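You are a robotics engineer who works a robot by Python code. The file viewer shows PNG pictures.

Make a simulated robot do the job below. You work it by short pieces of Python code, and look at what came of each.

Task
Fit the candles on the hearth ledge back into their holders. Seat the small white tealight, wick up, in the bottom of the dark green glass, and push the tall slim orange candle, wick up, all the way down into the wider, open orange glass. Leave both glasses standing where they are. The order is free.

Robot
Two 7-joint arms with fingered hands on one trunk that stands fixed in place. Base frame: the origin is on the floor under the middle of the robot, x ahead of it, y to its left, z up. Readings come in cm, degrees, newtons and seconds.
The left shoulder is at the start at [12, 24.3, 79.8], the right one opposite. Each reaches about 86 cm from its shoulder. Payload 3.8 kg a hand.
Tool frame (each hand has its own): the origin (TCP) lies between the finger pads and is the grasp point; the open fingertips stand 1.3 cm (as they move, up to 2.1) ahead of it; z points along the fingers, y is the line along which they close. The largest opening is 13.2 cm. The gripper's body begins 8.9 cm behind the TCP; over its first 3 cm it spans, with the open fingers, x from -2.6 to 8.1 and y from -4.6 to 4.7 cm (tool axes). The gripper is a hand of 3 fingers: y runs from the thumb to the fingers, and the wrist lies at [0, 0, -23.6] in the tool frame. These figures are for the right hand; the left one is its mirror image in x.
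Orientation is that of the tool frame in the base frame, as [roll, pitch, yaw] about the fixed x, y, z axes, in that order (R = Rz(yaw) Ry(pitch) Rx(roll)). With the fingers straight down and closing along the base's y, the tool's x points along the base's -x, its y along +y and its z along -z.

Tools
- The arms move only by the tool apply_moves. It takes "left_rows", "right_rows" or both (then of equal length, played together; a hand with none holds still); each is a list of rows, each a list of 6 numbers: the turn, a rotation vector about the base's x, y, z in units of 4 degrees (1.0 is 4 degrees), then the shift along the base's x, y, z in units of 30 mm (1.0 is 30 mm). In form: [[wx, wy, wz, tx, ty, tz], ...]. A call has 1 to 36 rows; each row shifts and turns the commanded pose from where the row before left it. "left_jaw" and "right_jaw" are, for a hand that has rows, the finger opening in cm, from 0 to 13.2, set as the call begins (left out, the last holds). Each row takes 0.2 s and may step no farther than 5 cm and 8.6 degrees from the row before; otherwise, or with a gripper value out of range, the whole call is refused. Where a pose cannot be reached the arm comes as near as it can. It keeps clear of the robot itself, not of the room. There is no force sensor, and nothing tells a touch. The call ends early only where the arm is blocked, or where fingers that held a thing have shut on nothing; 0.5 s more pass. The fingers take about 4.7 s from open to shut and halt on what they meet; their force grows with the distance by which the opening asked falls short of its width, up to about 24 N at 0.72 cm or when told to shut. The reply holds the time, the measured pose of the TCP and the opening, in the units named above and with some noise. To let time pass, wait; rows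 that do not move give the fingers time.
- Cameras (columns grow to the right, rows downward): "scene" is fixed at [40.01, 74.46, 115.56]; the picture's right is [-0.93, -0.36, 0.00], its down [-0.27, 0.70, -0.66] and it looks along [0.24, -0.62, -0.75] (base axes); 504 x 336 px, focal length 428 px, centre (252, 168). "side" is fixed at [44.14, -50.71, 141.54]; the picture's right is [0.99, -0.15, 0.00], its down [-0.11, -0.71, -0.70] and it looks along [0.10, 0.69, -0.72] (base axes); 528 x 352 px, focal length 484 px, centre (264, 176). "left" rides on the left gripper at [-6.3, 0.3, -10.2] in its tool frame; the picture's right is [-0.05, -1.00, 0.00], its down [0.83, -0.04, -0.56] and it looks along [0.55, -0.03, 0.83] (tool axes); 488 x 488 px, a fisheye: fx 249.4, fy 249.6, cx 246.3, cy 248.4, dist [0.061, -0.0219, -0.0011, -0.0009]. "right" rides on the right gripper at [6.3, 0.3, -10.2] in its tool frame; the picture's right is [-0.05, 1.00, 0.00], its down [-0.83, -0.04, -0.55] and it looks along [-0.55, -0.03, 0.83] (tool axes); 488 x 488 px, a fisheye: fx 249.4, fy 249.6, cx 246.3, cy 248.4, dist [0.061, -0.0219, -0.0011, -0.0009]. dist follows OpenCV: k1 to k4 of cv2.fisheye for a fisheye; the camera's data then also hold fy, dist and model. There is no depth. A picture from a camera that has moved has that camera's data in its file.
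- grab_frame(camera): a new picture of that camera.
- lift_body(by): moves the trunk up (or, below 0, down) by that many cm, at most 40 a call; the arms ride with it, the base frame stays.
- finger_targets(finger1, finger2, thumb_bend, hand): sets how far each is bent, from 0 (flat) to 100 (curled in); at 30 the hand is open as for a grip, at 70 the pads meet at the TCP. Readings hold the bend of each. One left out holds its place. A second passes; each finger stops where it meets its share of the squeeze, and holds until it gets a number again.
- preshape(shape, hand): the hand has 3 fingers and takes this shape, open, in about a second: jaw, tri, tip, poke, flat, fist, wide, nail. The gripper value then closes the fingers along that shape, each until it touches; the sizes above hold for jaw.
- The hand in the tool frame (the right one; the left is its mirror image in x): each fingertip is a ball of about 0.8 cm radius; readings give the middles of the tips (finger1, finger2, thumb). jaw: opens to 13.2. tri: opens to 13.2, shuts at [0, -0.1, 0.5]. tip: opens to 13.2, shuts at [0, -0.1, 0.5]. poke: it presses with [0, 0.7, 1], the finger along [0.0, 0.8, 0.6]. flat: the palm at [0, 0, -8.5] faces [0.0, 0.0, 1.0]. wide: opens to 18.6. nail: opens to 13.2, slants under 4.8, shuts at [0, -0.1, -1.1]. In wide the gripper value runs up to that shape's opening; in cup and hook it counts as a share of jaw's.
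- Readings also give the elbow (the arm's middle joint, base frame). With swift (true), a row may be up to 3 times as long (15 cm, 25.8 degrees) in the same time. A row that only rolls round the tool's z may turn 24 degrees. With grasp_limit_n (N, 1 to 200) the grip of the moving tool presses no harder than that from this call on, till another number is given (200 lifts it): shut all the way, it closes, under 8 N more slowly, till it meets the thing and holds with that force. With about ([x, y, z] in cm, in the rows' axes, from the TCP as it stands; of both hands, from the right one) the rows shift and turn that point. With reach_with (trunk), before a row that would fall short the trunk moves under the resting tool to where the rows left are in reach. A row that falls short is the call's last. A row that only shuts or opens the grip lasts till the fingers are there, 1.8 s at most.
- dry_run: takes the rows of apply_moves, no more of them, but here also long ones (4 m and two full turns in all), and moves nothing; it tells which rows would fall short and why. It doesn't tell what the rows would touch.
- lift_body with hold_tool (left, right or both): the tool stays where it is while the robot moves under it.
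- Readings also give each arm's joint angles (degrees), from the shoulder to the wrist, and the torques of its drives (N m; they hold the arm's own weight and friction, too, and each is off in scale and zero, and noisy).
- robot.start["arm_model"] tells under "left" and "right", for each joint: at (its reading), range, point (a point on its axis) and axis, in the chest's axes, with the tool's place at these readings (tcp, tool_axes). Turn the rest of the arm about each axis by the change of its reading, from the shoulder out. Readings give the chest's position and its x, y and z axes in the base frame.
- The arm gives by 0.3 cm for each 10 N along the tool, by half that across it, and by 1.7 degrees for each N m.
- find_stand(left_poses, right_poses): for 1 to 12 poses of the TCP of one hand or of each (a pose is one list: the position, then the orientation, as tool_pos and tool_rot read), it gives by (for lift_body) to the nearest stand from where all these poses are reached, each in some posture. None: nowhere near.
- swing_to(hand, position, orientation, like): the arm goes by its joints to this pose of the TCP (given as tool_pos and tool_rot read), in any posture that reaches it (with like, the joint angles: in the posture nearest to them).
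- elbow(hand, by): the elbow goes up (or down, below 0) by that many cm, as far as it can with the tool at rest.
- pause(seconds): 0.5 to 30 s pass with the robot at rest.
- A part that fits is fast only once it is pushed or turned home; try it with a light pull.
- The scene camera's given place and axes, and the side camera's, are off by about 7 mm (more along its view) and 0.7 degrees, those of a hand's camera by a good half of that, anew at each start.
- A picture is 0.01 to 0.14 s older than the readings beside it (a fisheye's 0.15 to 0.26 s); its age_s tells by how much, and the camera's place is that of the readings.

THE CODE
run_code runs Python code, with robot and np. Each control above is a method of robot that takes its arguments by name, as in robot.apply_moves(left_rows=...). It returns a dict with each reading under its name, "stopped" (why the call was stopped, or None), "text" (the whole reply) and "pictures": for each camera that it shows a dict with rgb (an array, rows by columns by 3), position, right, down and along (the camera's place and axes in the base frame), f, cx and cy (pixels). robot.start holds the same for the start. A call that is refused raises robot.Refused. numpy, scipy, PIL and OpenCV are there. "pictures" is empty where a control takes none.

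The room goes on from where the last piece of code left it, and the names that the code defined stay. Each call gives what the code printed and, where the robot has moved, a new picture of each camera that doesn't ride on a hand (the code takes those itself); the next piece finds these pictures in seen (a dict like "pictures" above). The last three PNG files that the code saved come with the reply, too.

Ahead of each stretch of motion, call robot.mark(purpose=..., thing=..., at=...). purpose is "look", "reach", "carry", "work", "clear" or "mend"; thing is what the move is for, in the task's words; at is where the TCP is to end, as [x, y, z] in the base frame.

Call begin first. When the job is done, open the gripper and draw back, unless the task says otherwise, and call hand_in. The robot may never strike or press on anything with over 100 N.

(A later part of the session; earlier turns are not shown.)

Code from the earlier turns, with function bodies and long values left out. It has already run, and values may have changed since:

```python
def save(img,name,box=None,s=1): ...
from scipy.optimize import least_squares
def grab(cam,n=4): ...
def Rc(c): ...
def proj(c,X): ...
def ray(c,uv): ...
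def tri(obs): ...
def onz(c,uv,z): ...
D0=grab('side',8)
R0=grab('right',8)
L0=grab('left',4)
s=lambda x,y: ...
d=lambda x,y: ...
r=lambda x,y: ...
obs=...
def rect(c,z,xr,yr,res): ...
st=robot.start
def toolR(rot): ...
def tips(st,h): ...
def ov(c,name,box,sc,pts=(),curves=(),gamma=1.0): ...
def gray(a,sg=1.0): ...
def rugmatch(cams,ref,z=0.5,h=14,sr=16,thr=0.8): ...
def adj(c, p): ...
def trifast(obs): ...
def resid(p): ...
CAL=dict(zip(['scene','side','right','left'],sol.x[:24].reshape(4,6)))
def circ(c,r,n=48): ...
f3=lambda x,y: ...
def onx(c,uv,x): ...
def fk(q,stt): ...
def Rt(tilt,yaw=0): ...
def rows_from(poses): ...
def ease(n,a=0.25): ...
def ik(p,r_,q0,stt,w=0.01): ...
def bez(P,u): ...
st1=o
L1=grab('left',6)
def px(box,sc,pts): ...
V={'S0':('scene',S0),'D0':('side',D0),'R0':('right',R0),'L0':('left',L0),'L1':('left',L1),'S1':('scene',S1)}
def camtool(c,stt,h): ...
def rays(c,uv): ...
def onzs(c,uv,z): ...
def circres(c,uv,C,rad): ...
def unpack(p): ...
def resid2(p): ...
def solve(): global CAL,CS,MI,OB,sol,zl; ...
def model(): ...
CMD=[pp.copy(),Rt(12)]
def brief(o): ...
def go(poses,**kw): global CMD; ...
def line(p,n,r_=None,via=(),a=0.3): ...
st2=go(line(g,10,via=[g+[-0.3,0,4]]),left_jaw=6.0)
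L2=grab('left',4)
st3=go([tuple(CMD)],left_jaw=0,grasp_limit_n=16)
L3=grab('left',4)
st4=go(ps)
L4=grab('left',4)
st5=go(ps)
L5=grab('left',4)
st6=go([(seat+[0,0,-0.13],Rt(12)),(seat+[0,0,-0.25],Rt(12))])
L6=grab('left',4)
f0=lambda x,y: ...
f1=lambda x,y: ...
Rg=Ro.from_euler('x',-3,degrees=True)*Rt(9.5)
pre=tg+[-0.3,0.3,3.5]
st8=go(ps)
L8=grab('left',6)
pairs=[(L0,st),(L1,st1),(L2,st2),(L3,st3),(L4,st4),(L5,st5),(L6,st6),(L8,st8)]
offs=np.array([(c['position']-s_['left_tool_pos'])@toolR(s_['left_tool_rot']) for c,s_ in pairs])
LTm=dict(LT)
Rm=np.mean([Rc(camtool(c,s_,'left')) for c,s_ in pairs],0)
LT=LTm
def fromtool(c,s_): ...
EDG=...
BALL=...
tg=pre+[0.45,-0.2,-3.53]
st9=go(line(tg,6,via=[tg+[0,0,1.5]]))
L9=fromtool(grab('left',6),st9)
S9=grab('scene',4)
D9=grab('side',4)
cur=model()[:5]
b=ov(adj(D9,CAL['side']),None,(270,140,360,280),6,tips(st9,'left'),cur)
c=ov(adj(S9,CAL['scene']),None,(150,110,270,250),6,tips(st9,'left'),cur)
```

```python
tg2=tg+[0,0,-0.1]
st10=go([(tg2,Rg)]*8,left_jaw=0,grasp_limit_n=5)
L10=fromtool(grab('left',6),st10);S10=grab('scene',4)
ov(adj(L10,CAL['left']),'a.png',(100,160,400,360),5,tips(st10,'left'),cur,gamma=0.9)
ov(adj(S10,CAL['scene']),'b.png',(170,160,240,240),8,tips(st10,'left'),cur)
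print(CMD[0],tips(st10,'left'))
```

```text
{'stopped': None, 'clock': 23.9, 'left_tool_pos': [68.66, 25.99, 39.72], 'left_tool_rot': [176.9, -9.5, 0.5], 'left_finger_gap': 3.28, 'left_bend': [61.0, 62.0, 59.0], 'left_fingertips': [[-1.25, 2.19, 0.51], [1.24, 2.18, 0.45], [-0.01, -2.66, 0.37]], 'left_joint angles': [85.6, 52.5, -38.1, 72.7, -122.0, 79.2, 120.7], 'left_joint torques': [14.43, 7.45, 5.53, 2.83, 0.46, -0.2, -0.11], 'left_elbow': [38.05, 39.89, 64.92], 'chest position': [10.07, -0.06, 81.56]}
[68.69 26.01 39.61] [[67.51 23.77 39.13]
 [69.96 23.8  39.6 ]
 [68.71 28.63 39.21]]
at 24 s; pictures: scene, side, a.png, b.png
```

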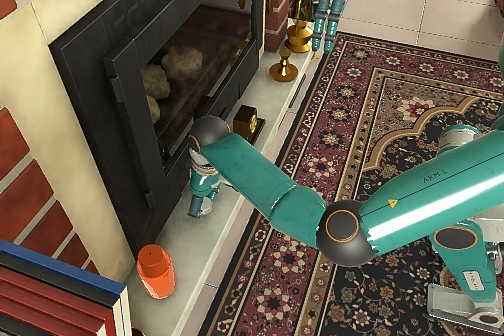

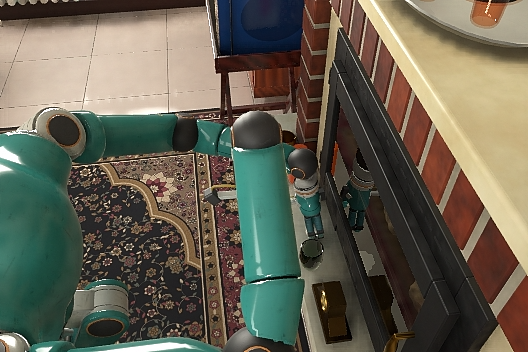

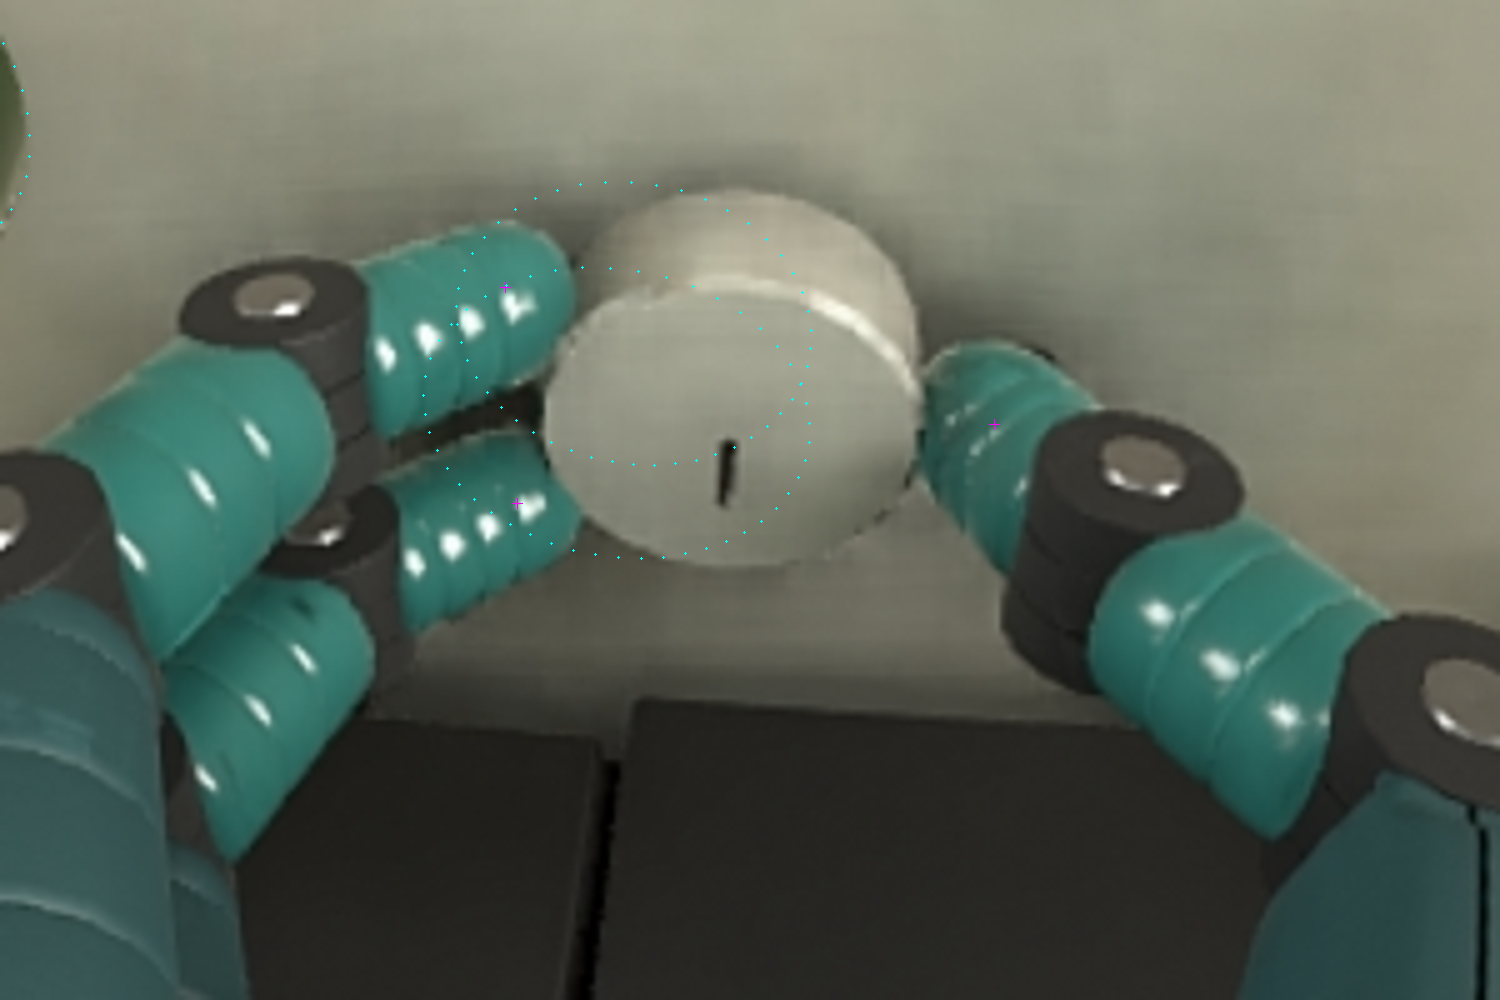

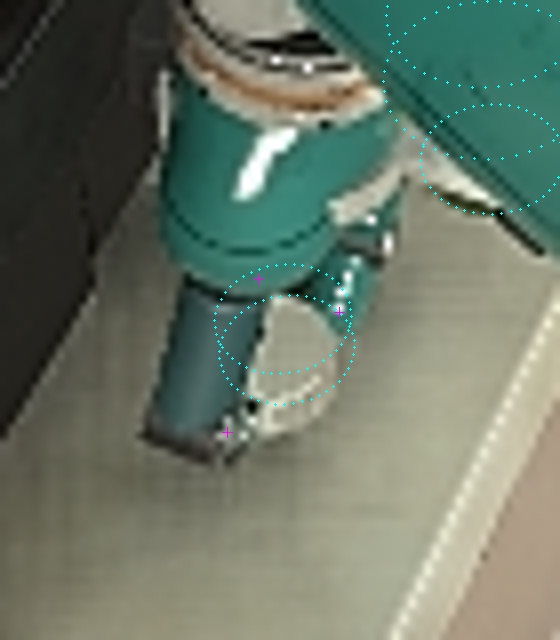

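```python
ovg=tg+[-2.82,-9.62,7.15]
robot.mark(purpose='carry',thing='small white tealight',at=[float(x) for x in ovg+[0,0,-0.6]])
ps=line(ovg,15,via=[tg+[0,0,6],tg+[-0.6,0,9.3],ovg+[0.3,1.2,1.6]])
print(np.array([p-tg for p,_ in ps]))
assert all((p[1]-tg[1]>-1.8) or (p[2]-tg[2]>7.0) for p,_ in ps)
st11=go(ps)
L11=fromtool(grab('left',6),st11);D11=grab('side',6);R11=grab('right',6)
dd=np.array(st11['left_tool_pos'])-st10['left_tool_pos'];T0=np.array([68.75,26.05,39.68])
cur=model()[:1]+[circ(T0+dd,1.89),circ(T0+dd-[0,0,1.45],1.89)]
ov(adj(L11,CAL['left']),'a.png',(160,120,340,300),7,tips(st11,'left'),cur,gamma=0.7)
b=ov(adj(D11,CAL['side']),None,(285,205,340,280),12,tips(st11,'left'),cur);c=ov(adj(R11,CAL['right']),None,(305,195,370,270),12,tips(st11,'left'),cur)
save(np.hstack([b,c]),'b.png')
print(CMD[0],T0+dd,tips(st11,'left'))
```

```text
[[-0.   -0.    0.15]
 [-0.01 -0.    0.9 ]
 [-0.03 -0.03  2.06]
 [-0.11 -0.14  3.52]
 [-0.28 -0.5   5.1 ]
 [-0.53 -1.15  6.35]
 [-0.85 -2.11  7.27]
 [-1.22 -3.36  7.88]
 [-1.62 -4.83  8.18]
 [-2.03 -6.38  8.21]
 [-2.4  -7.86  8.  ]
 [-2.63 -8.83  7.69]
 [-2.75 -9.35  7.41]
 [-2.81 -9.56  7.22]
 [-2.82 -9.62  7.15]]
{'stopped': None, 'clock': 27.2, 'left_tool_pos': [66.03, 16.42, 46.91], 'left_tool_rot': [176.9, -9.5, 0.6], 'left_finger_gap': 3.17, 'left_bend': [61.0, 61.0, 60.0], 'left_fingertips': [[-1.19, 2.33, 0.48], [1.24, 2.18, 0.45], [-0.01, -2.66, 0.37]], 'left_joint angles': [91.4, 49.0, -39.4, 87.1, -123.2, 91.8, 136.9], 'left_joint torques': [16.8, 6.58, 6.64, 2.81, 0.12, -0.11, -0.17], 'left_elbow': [40.06, 37.5, 66.12], 'chest position': [10.08, -0.06, 81.56]}
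[65.87 16.39 46.86] [66.12 16.48 46.87] [[64.94 14.06 46.37]
 [67.33 14.23 46.79]
 [66.08 19.06 46.4 ]]
at 27 s; pictures: scene, side, a.png, b.png
```

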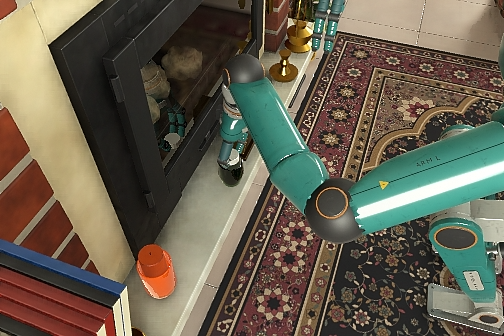

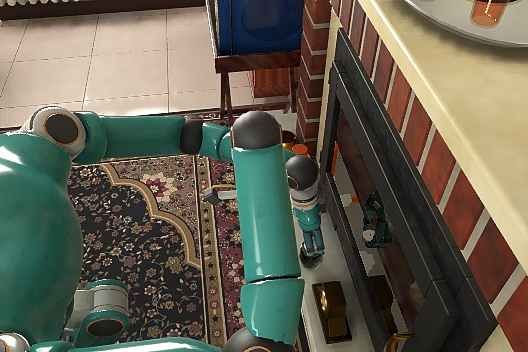

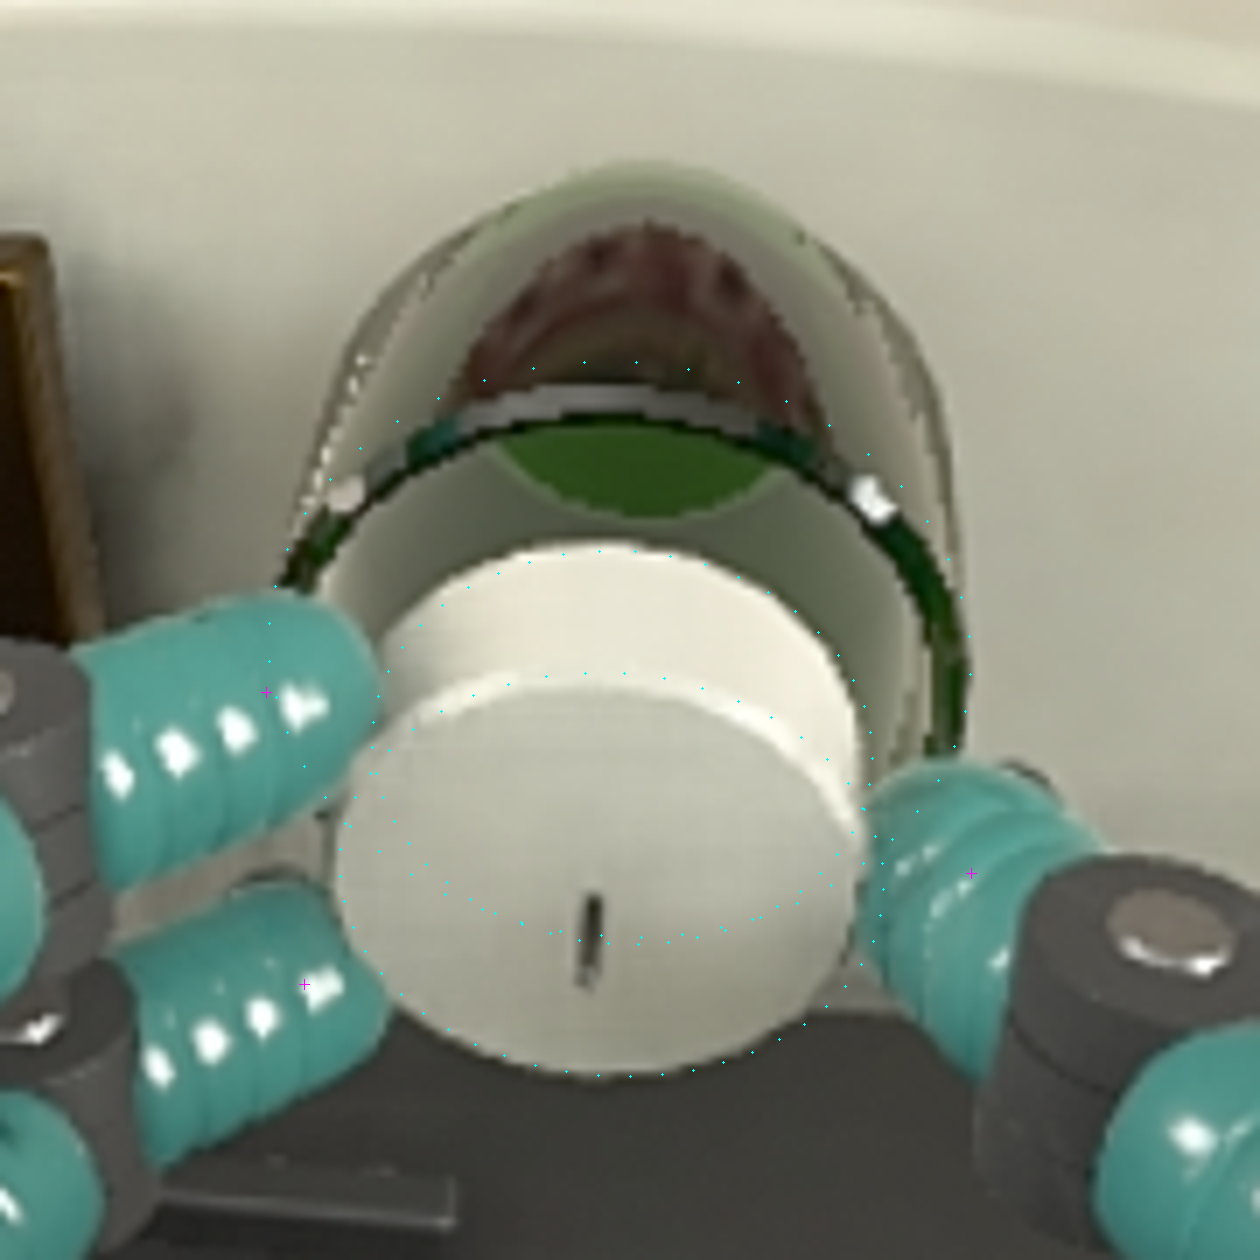

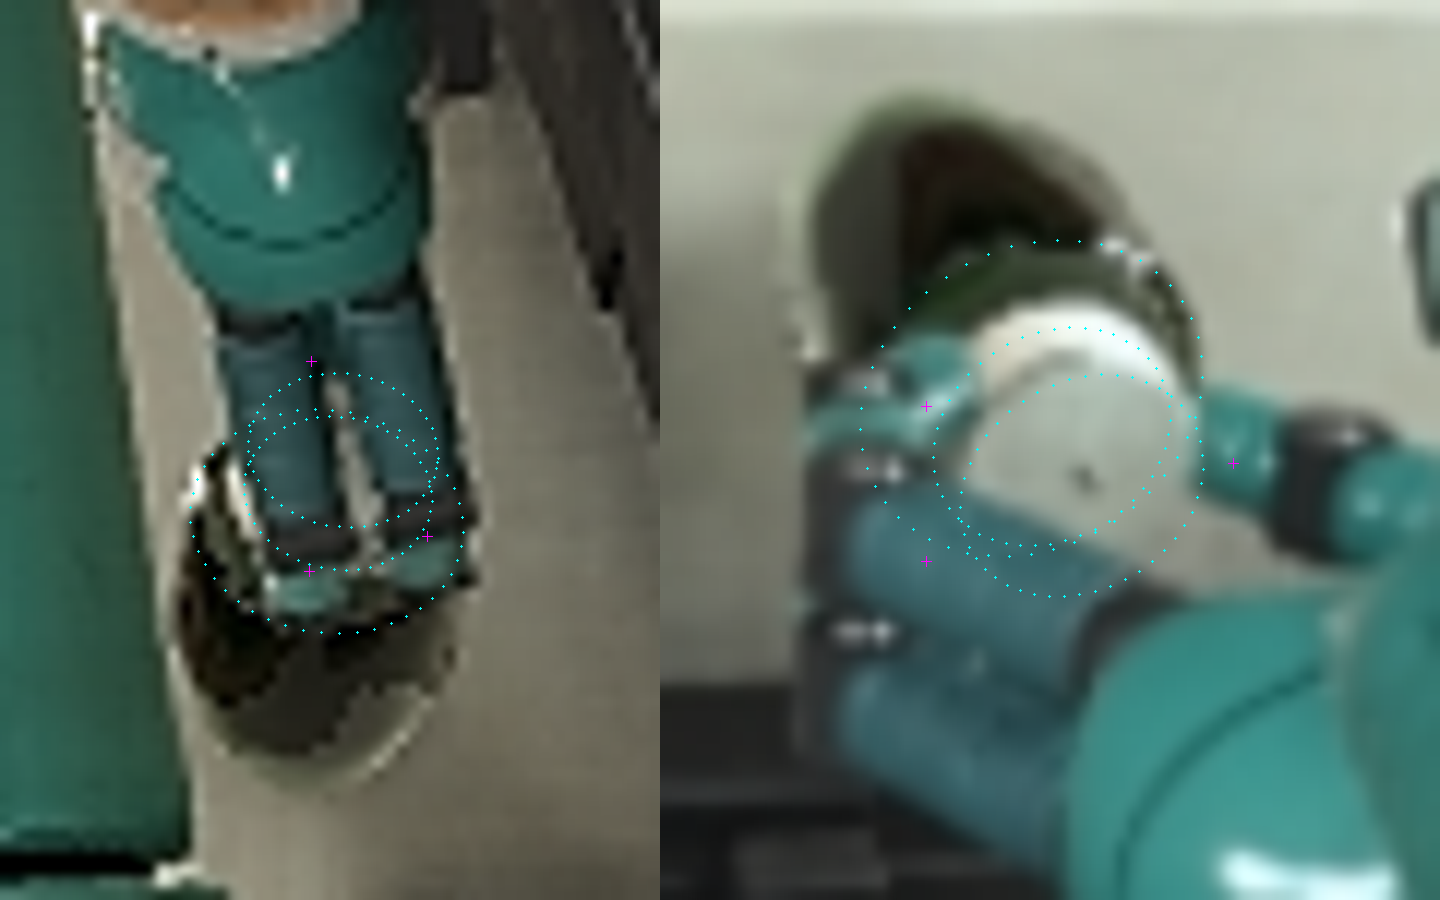

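```python
c=adj(L11,CAL['left'])
rim=px((160,120),7,[(280,575),(325,497),(410,432),(500,393),(600,378),(700,390),(800,432),(885,492),(945,585),(968,680),(962,745)])
top=px((160,120),7,[(335,875),(352,790),(410,718),(500,678),(600,666),(700,684),(790,735),(845,800),(862,870),(845,950),(785,1018),(700,1062),(600,1078),(500,1062),(410,1010),(355,945)])
bot=px((160,120),7,[(400,617),(460,573),(540,546),(610,540),(700,556),(780,602),(835,668),(858,750)])
flo=px((160,120),7,[(495,440),(530,478),(585,508),(650,520),(715,507),(775,468)])
for rr in (2.72,2.76):
    so=least_squares(lambda p:circres(c,rim,p,rr),OB['green'][:3]);print('rim',rr,so.x,so.fun.std())
so=least_squares(lambda p:circres(c,rim,np.r_[p[:2],44.64],p[2]),[66,16.4,2.76]);print('rim z fixed',so.x,so.fun.std());Gc=so.x[:2]
for rr in (1.87,1.89,1.91):
    so=least_squares(lambda p:np.r_[circres(c,top,p[:3],rr),circres(c,bot,p[:3]-[0,p[4],p[3]],rr)],[66,16.4,46.9,1.45,0]);print('tea',rr,so.x,so.fun.std())
so=least_squares(lambda p:circres(c,flo,np.r_[Gc[0],p[2],p[0]],p[1]),[38.7,2,16.4]);print('floor',so.x,so.fun.std())
cr=adj(R11,CAL['right'])
print(tri([(c,px((160,120),7,[(594,897)])[0]),(cr,px((305,195),12,[(1079,467)])[0])]),tri([(c,proj(c,np.r_[Gc,44.64])[0]),(cr,obs['green'][2])]))
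save(np.hstack([R0['rgb'][195:270,305:370],R11['rgb'][195:270,305:370]]),'a.png',None,12)
```

```text
rim 2.72 [65.91 16.39 44.92] 0.29904685363611166
rim 2.76 [66.03 16.38 44.76] 0.29904685366543005
rim z fixed [66.12 16.38  2.79] 0.29904685394145875
tea 1.87 [66.07 16.38 46.89  1.55  0.02] 0.5569764814893382
tea 1.89 [66.16 16.38 46.8   1.57  0.02] 0.5569764821082209
tea 1.91 [66.24 16.38 46.7   1.59  0.02] 0.5569764823314016
floor [38.68  1.84 16.38] 0.06343437832104892
(array([56.62, 17.13, 59.42]), [array([ -418.8, -1751.5]), array([ -5.5, -13.3])]) (array([65.75, 16.34, 44.89]), [array([-0.8, -2.9]), array([0.3, 0.8])])
at 27 s; pictures: a.png
```

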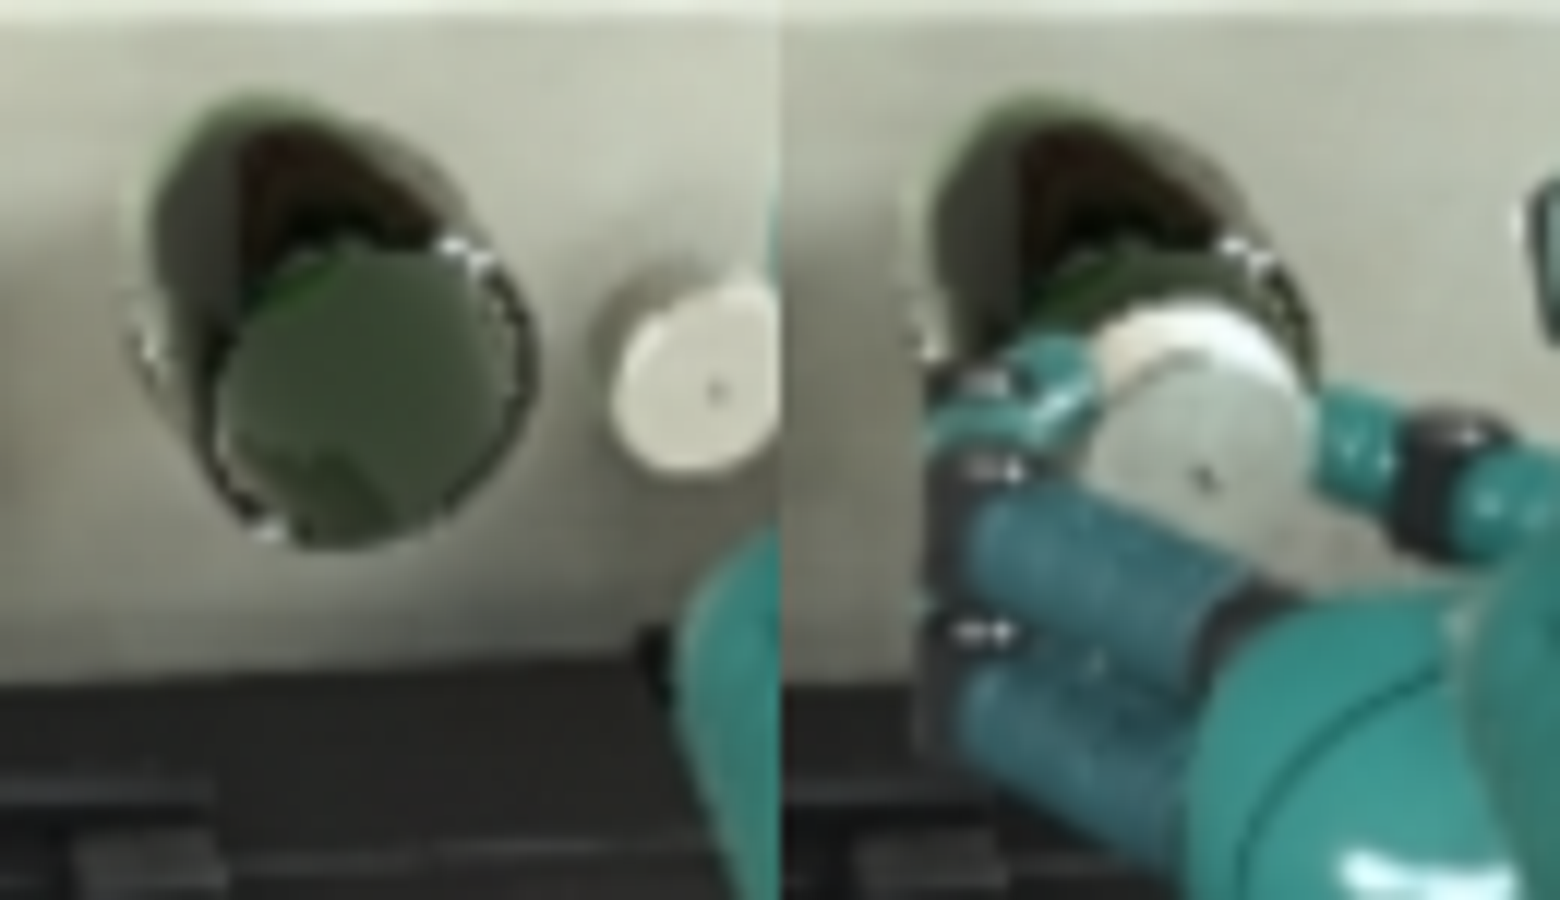

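```python
rel=ovg+[-0.04,0.06,-0.52]
robot.mark(purpose='carry',thing='small white tealight',at=[float(x) for x in rel])
st12=go(line(rel,3))
L12=fromtool(grab('left',6),st12);R12=grab('right',6)
c=adj(L12,CAL['left']);dd=np.array(st12['left_tool_pos'])-st11['left_tool_pos'];T1=np.array([66.12,16.38,46.84]);print(dd)
cur=[circ([66.07,16.38,44.7],2.775),circ(T1+dd,1.88),circ(T1+dd-[0,0,1.55],1.88)]
ov(c,'a.png',(160,120,340,300),7,tips(st12,'left'),cur,gamma=0.7);
```

```text
{'stopped': None, 'clock': 28.0, 'left_tool_pos': [65.87, 16.43, 46.36], 'left_tool_rot': [176.9, -9.5, 0.6], 'left_finger_gap': 3.17, 'left_bend': [61.0, 61.0, 60.0], 'left_fingertips': [[-1.19, 2.33, 0.48], [1.24, 2.18, 0.45], [-0.01, -2.66, 0.37]], 'left_joint angles': [91.0, 48.9, -39.6, 87.0, -123.6, 91.3, 136.8], 'left_joint torques': [16.65, 6.66, 6.52, 2.95, 0.02, -0.16, -0.12], 'left_elbow': [40.12, 37.53, 65.6], 'chest position': [10.09, -0.06, 81.56]}
[-0.16  0.01 -0.55]
at 28 s; pictures: scene, side, a.png
```

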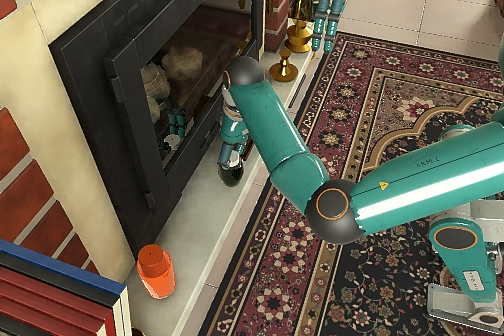

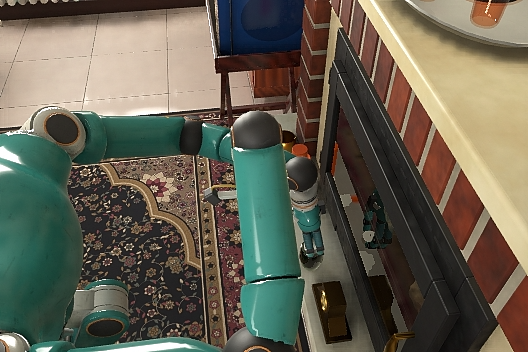

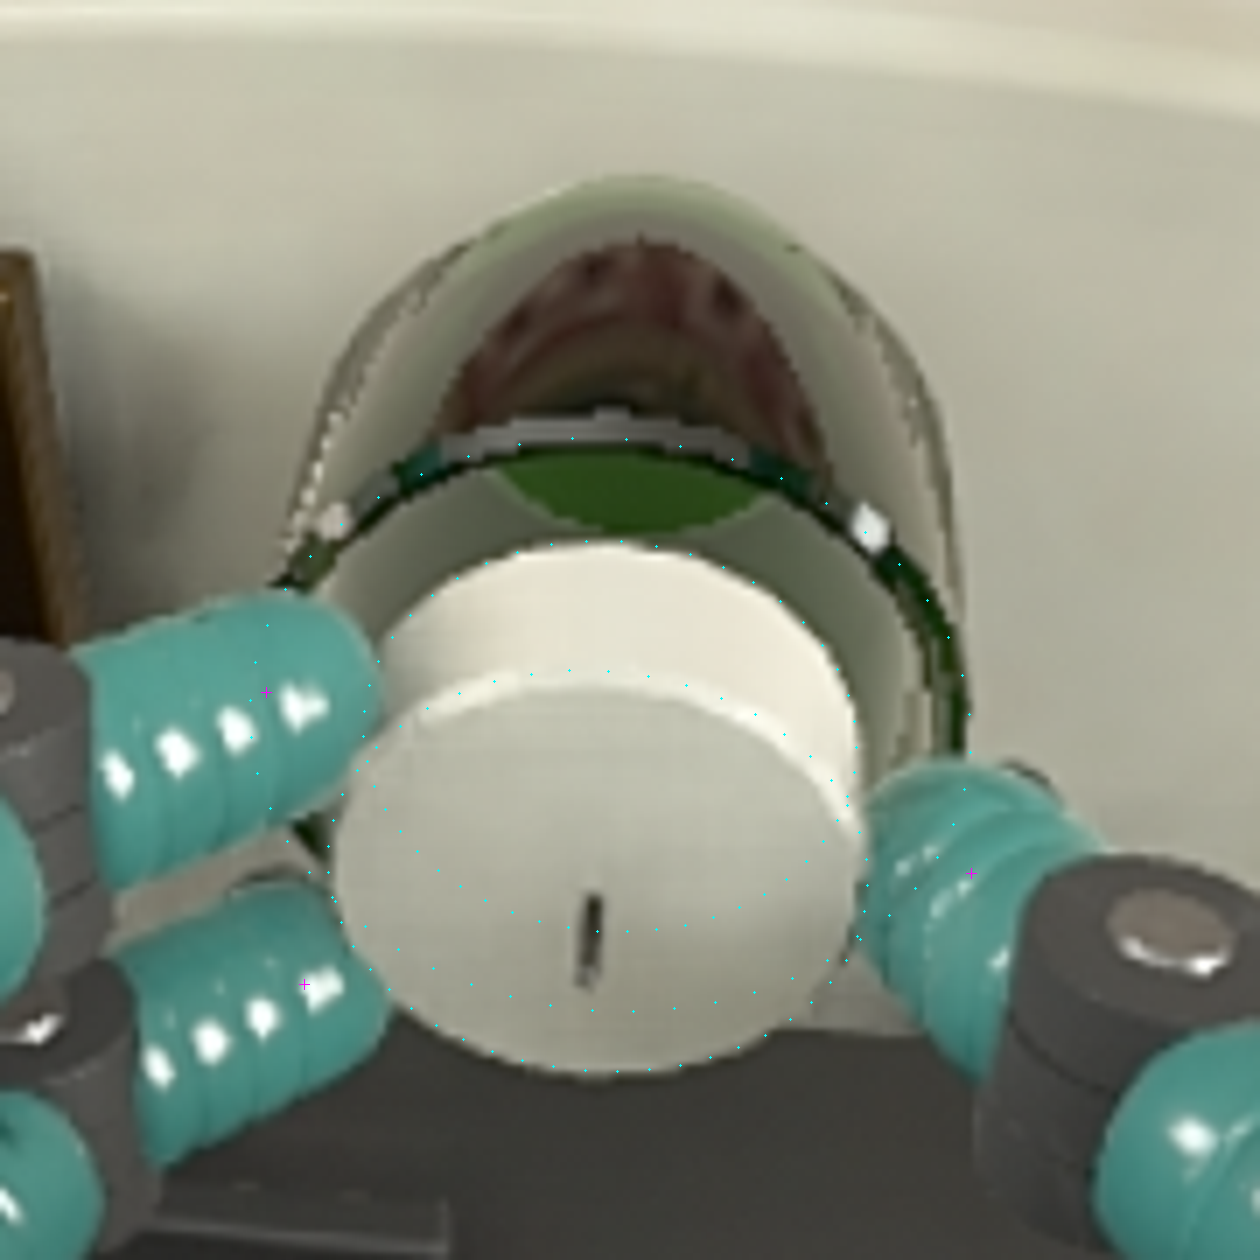

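```python
robot.mark(purpose='clear',thing='small white tealight',at=[float(x) for x in rel+[0,0,10]])
st13=go([tuple(CMD)],left_jaw=5.0)
L13=fromtool(grab('left',6),st13);R13=grab('right',6);D13=grab('side',6)
ov(L13,'a.png',(160,120,340,300),6,gamma=0.7)
b=ov(D13,None,(285,205,340,280),12);c_=ov(R13,None,(305,195,370,270),12)
save(np.hstack([b,c_]),'b.png')
```

```text
{'stopped': None, 'clock': 29.3, 'left_tool_pos': [65.87, 16.41, 46.39], 'left_tool_rot': [176.9, -9.5, 0.5], 'left_finger_gap': 4.82, 'left_bend': [55.0, 55.0, 56.0], 'left_fingertips': [[-1.18, 3.33, 0.47], [1.21, 3.28, 0.51], [0.0, -3.38, 0.55]], 'left_joint angles': [91.0, 48.9, -39.6, 87.0, -123.5, 91.3, 136.8], 'left_joint torques': [16.16, 7.08, 6.53, 2.92, 0.09, -0.12, -0.11], 'left_elbow': [40.12, 37.53, 65.6], 'chest position': [10.08, -0.06, 81.56]}
at 29 s; pictures: scene, side, a.png, b.png
```

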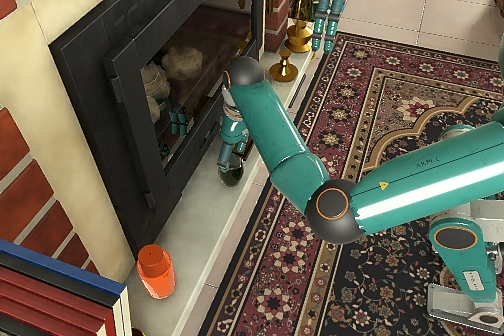

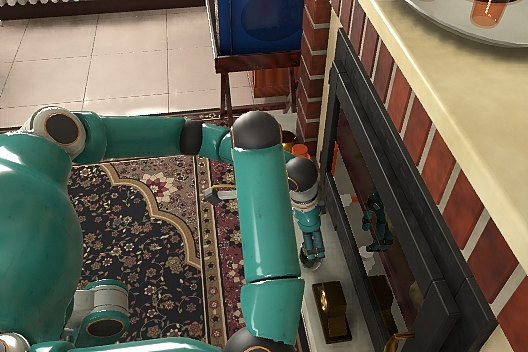

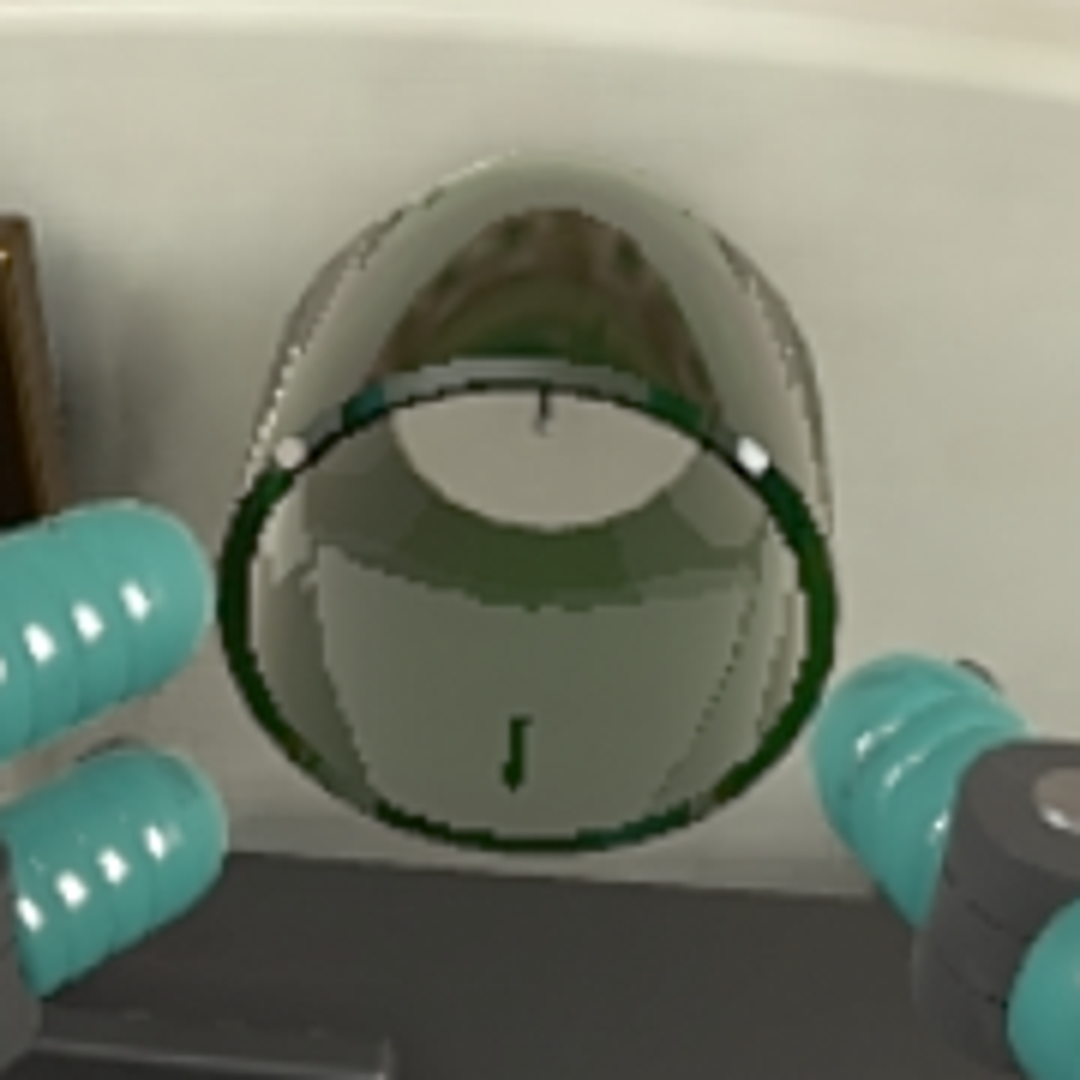

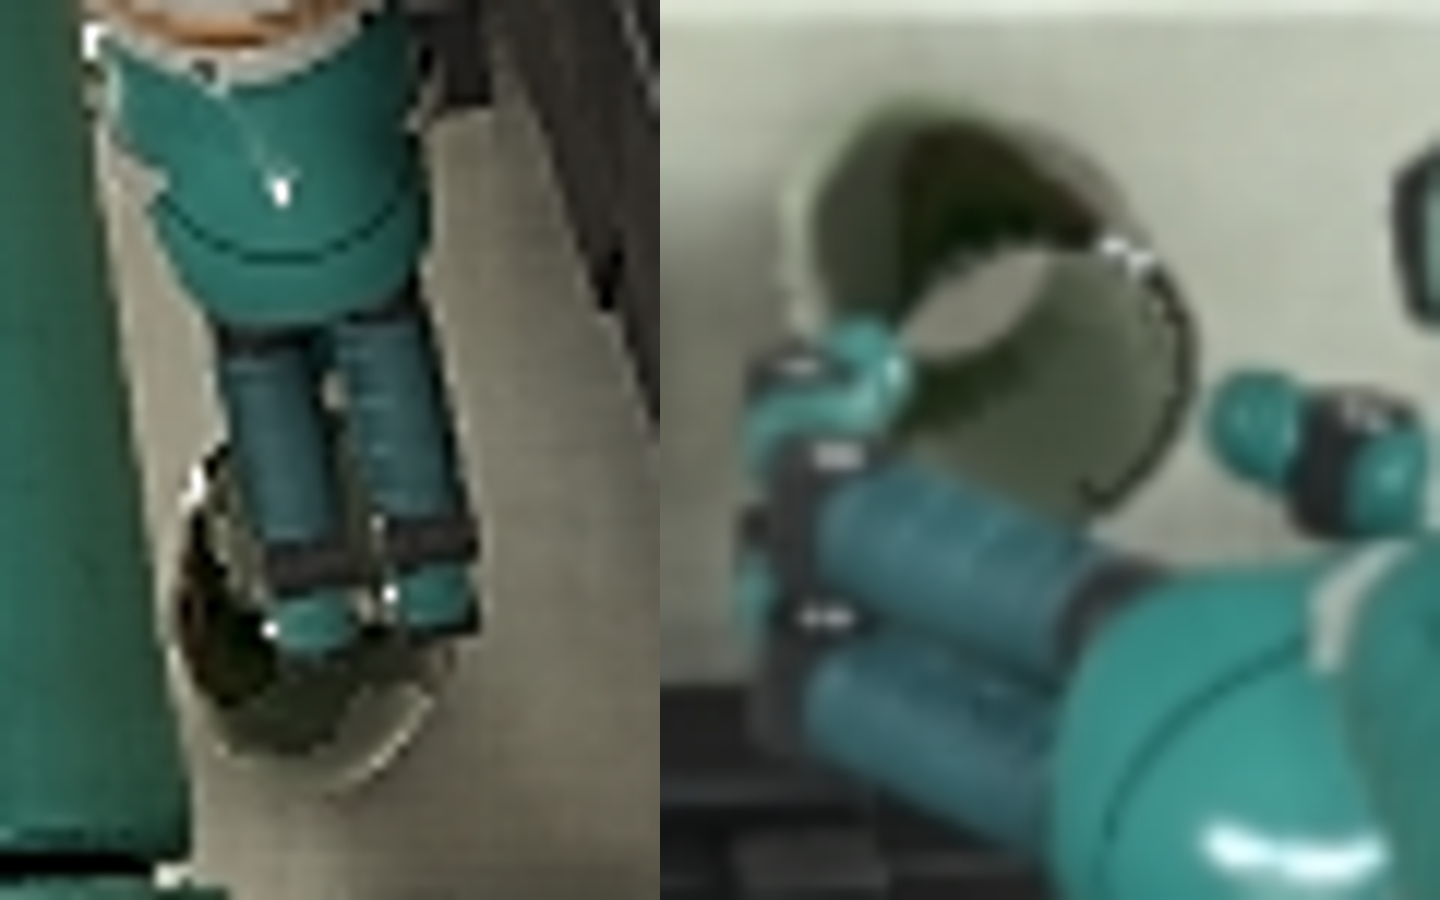

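```python
c=adj(L13,CAL['left']);cr=adj(R13,CAL['right'])
rim=px((160,120),6,[(217,600),(245,500),(345,400),(440,364),(530,354),(650,385),(765,452),(820,540),(838,625),(815,715),(745,795),(640,845),(530,855),(420,838),(310,782),(240,695)])
so=least_squares(lambda p:circres(c,rim,p,2.77),OB['green'][:3]);print('rim',so.x,so.fun.std());G=so.x
top=px((160,120),6,[(392,415),(410,462),(450,504),(500,525),(550,531),(610,521),(660,493),(694,452)])
wb=px((160,120),6,[(546,388)])[0]
so=least_squares(lambda p:np.r_[circres(c,top,p,1.85),(proj(c,p)[0]-wb)*0.5],[66,16.4,40.2]);print('tea top',so.x,so.fun.std(),so.x-G)
so=least_squares(lambda p:circres(c,top,np.r_[G[0],p],1.85),[16.4,40.2]);print('tea top on the axis',so.x,so.fun.std(),so.x-G[1:]);T2=np.r_[G[0],so.x]
cur=[circ(G,2.77),circ(T2,1.85),np.linspace(T2,T2+[0,0,.7],5)]
a=ov(c,None,(190,135,305,270),8,[],cur,gamma=0.6)
sh=OB['green'][:3]-G
b=ov(dict(CS['R0'],rgb=R13['rgb']),None,(305,195,360,255),18,[],[x+sh for x in cur],gamma=0.7)
save(np.hstack([a,b]),'a.png')
```

```text
rim [65.9  16.4  44.76] 0.33715874224676423
tea top [66.06 16.4  40.04] 0.31990460160915024 [ 0.16 -0.   -4.72]
tea top on the axis [16.4  40.26] 0.34685001351116457 [ 0.01 -4.5 ]
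at 29 s; pictures: a.png
```

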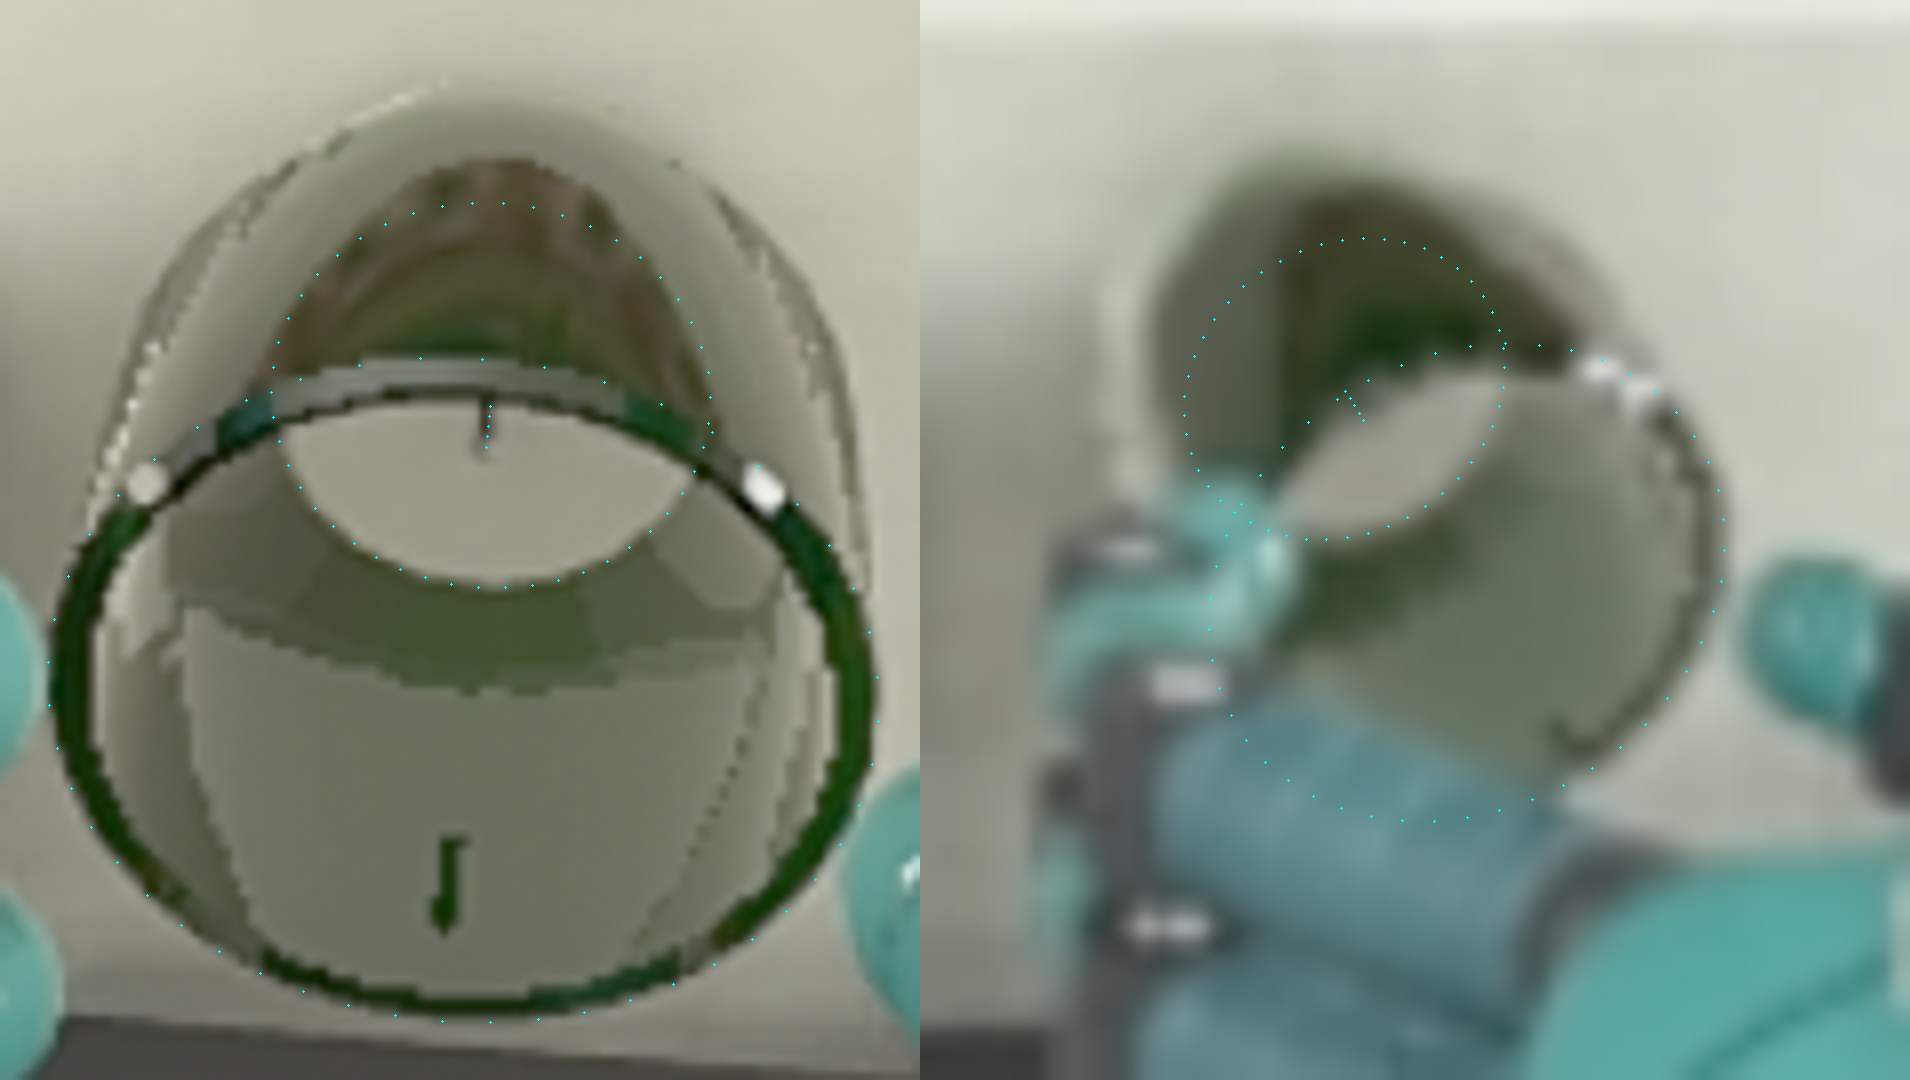

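```python
end=np.array([53,26,60.])
robot.mark(purpose='clear',thing='small white tealight',at=[float(x) for x in end])
st14=go(line(end,14,Rt(12),via=[rel+[0,0,10]]),left_jaw=13.2,grasp_limit_n=200)
L14=fromtool(grab('left',4),st14);S14=grab('scene',4);D14=grab('side',4)
m=model();O=OB['oglass']
cur=[m[0],m[1],m[-2],m[-1],circ([O[0],O[1],OB['candle'][2]+0.35],2.17)]
ov(adj(L14,CAL['left']),'a.png',(90,180,430,360),5,[],cur,gamma=0.8)
save(np.hstack([D0['rgb'][120:352,260:400],D14['rgb'][120:352,260:400]]),'b.png',None,4.5)
```

```text
{'stopped': None, 'clock': 32.5, 'left_tool_pos': [52.92, 26.11, 59.98], 'left_tool_rot': [179.6, -11.9, -0.2], 'left_finger_gap': 13.1, 'left_bend': [30.0, 30.0, 30.0], 'left_fingertips': [[-1.23, 7.37, 0.59], [1.17, 7.49, 0.43], [0.0, -7.62, 0.32]], 'left_joint angles': [81.9, 78.2, -23.7, 124.7, -102.4, 100.9, 149.8], 'left_joint torques': [11.2, 9.32, 6.73, 0.32, 0.06, -0.04, -0.17], 'left_elbow': [32.18, 49.93, 74.4], 'chest position': [10.07, -0.06, 81.59]}
at 33 s; pictures: scene, side, a.png, b.png
```

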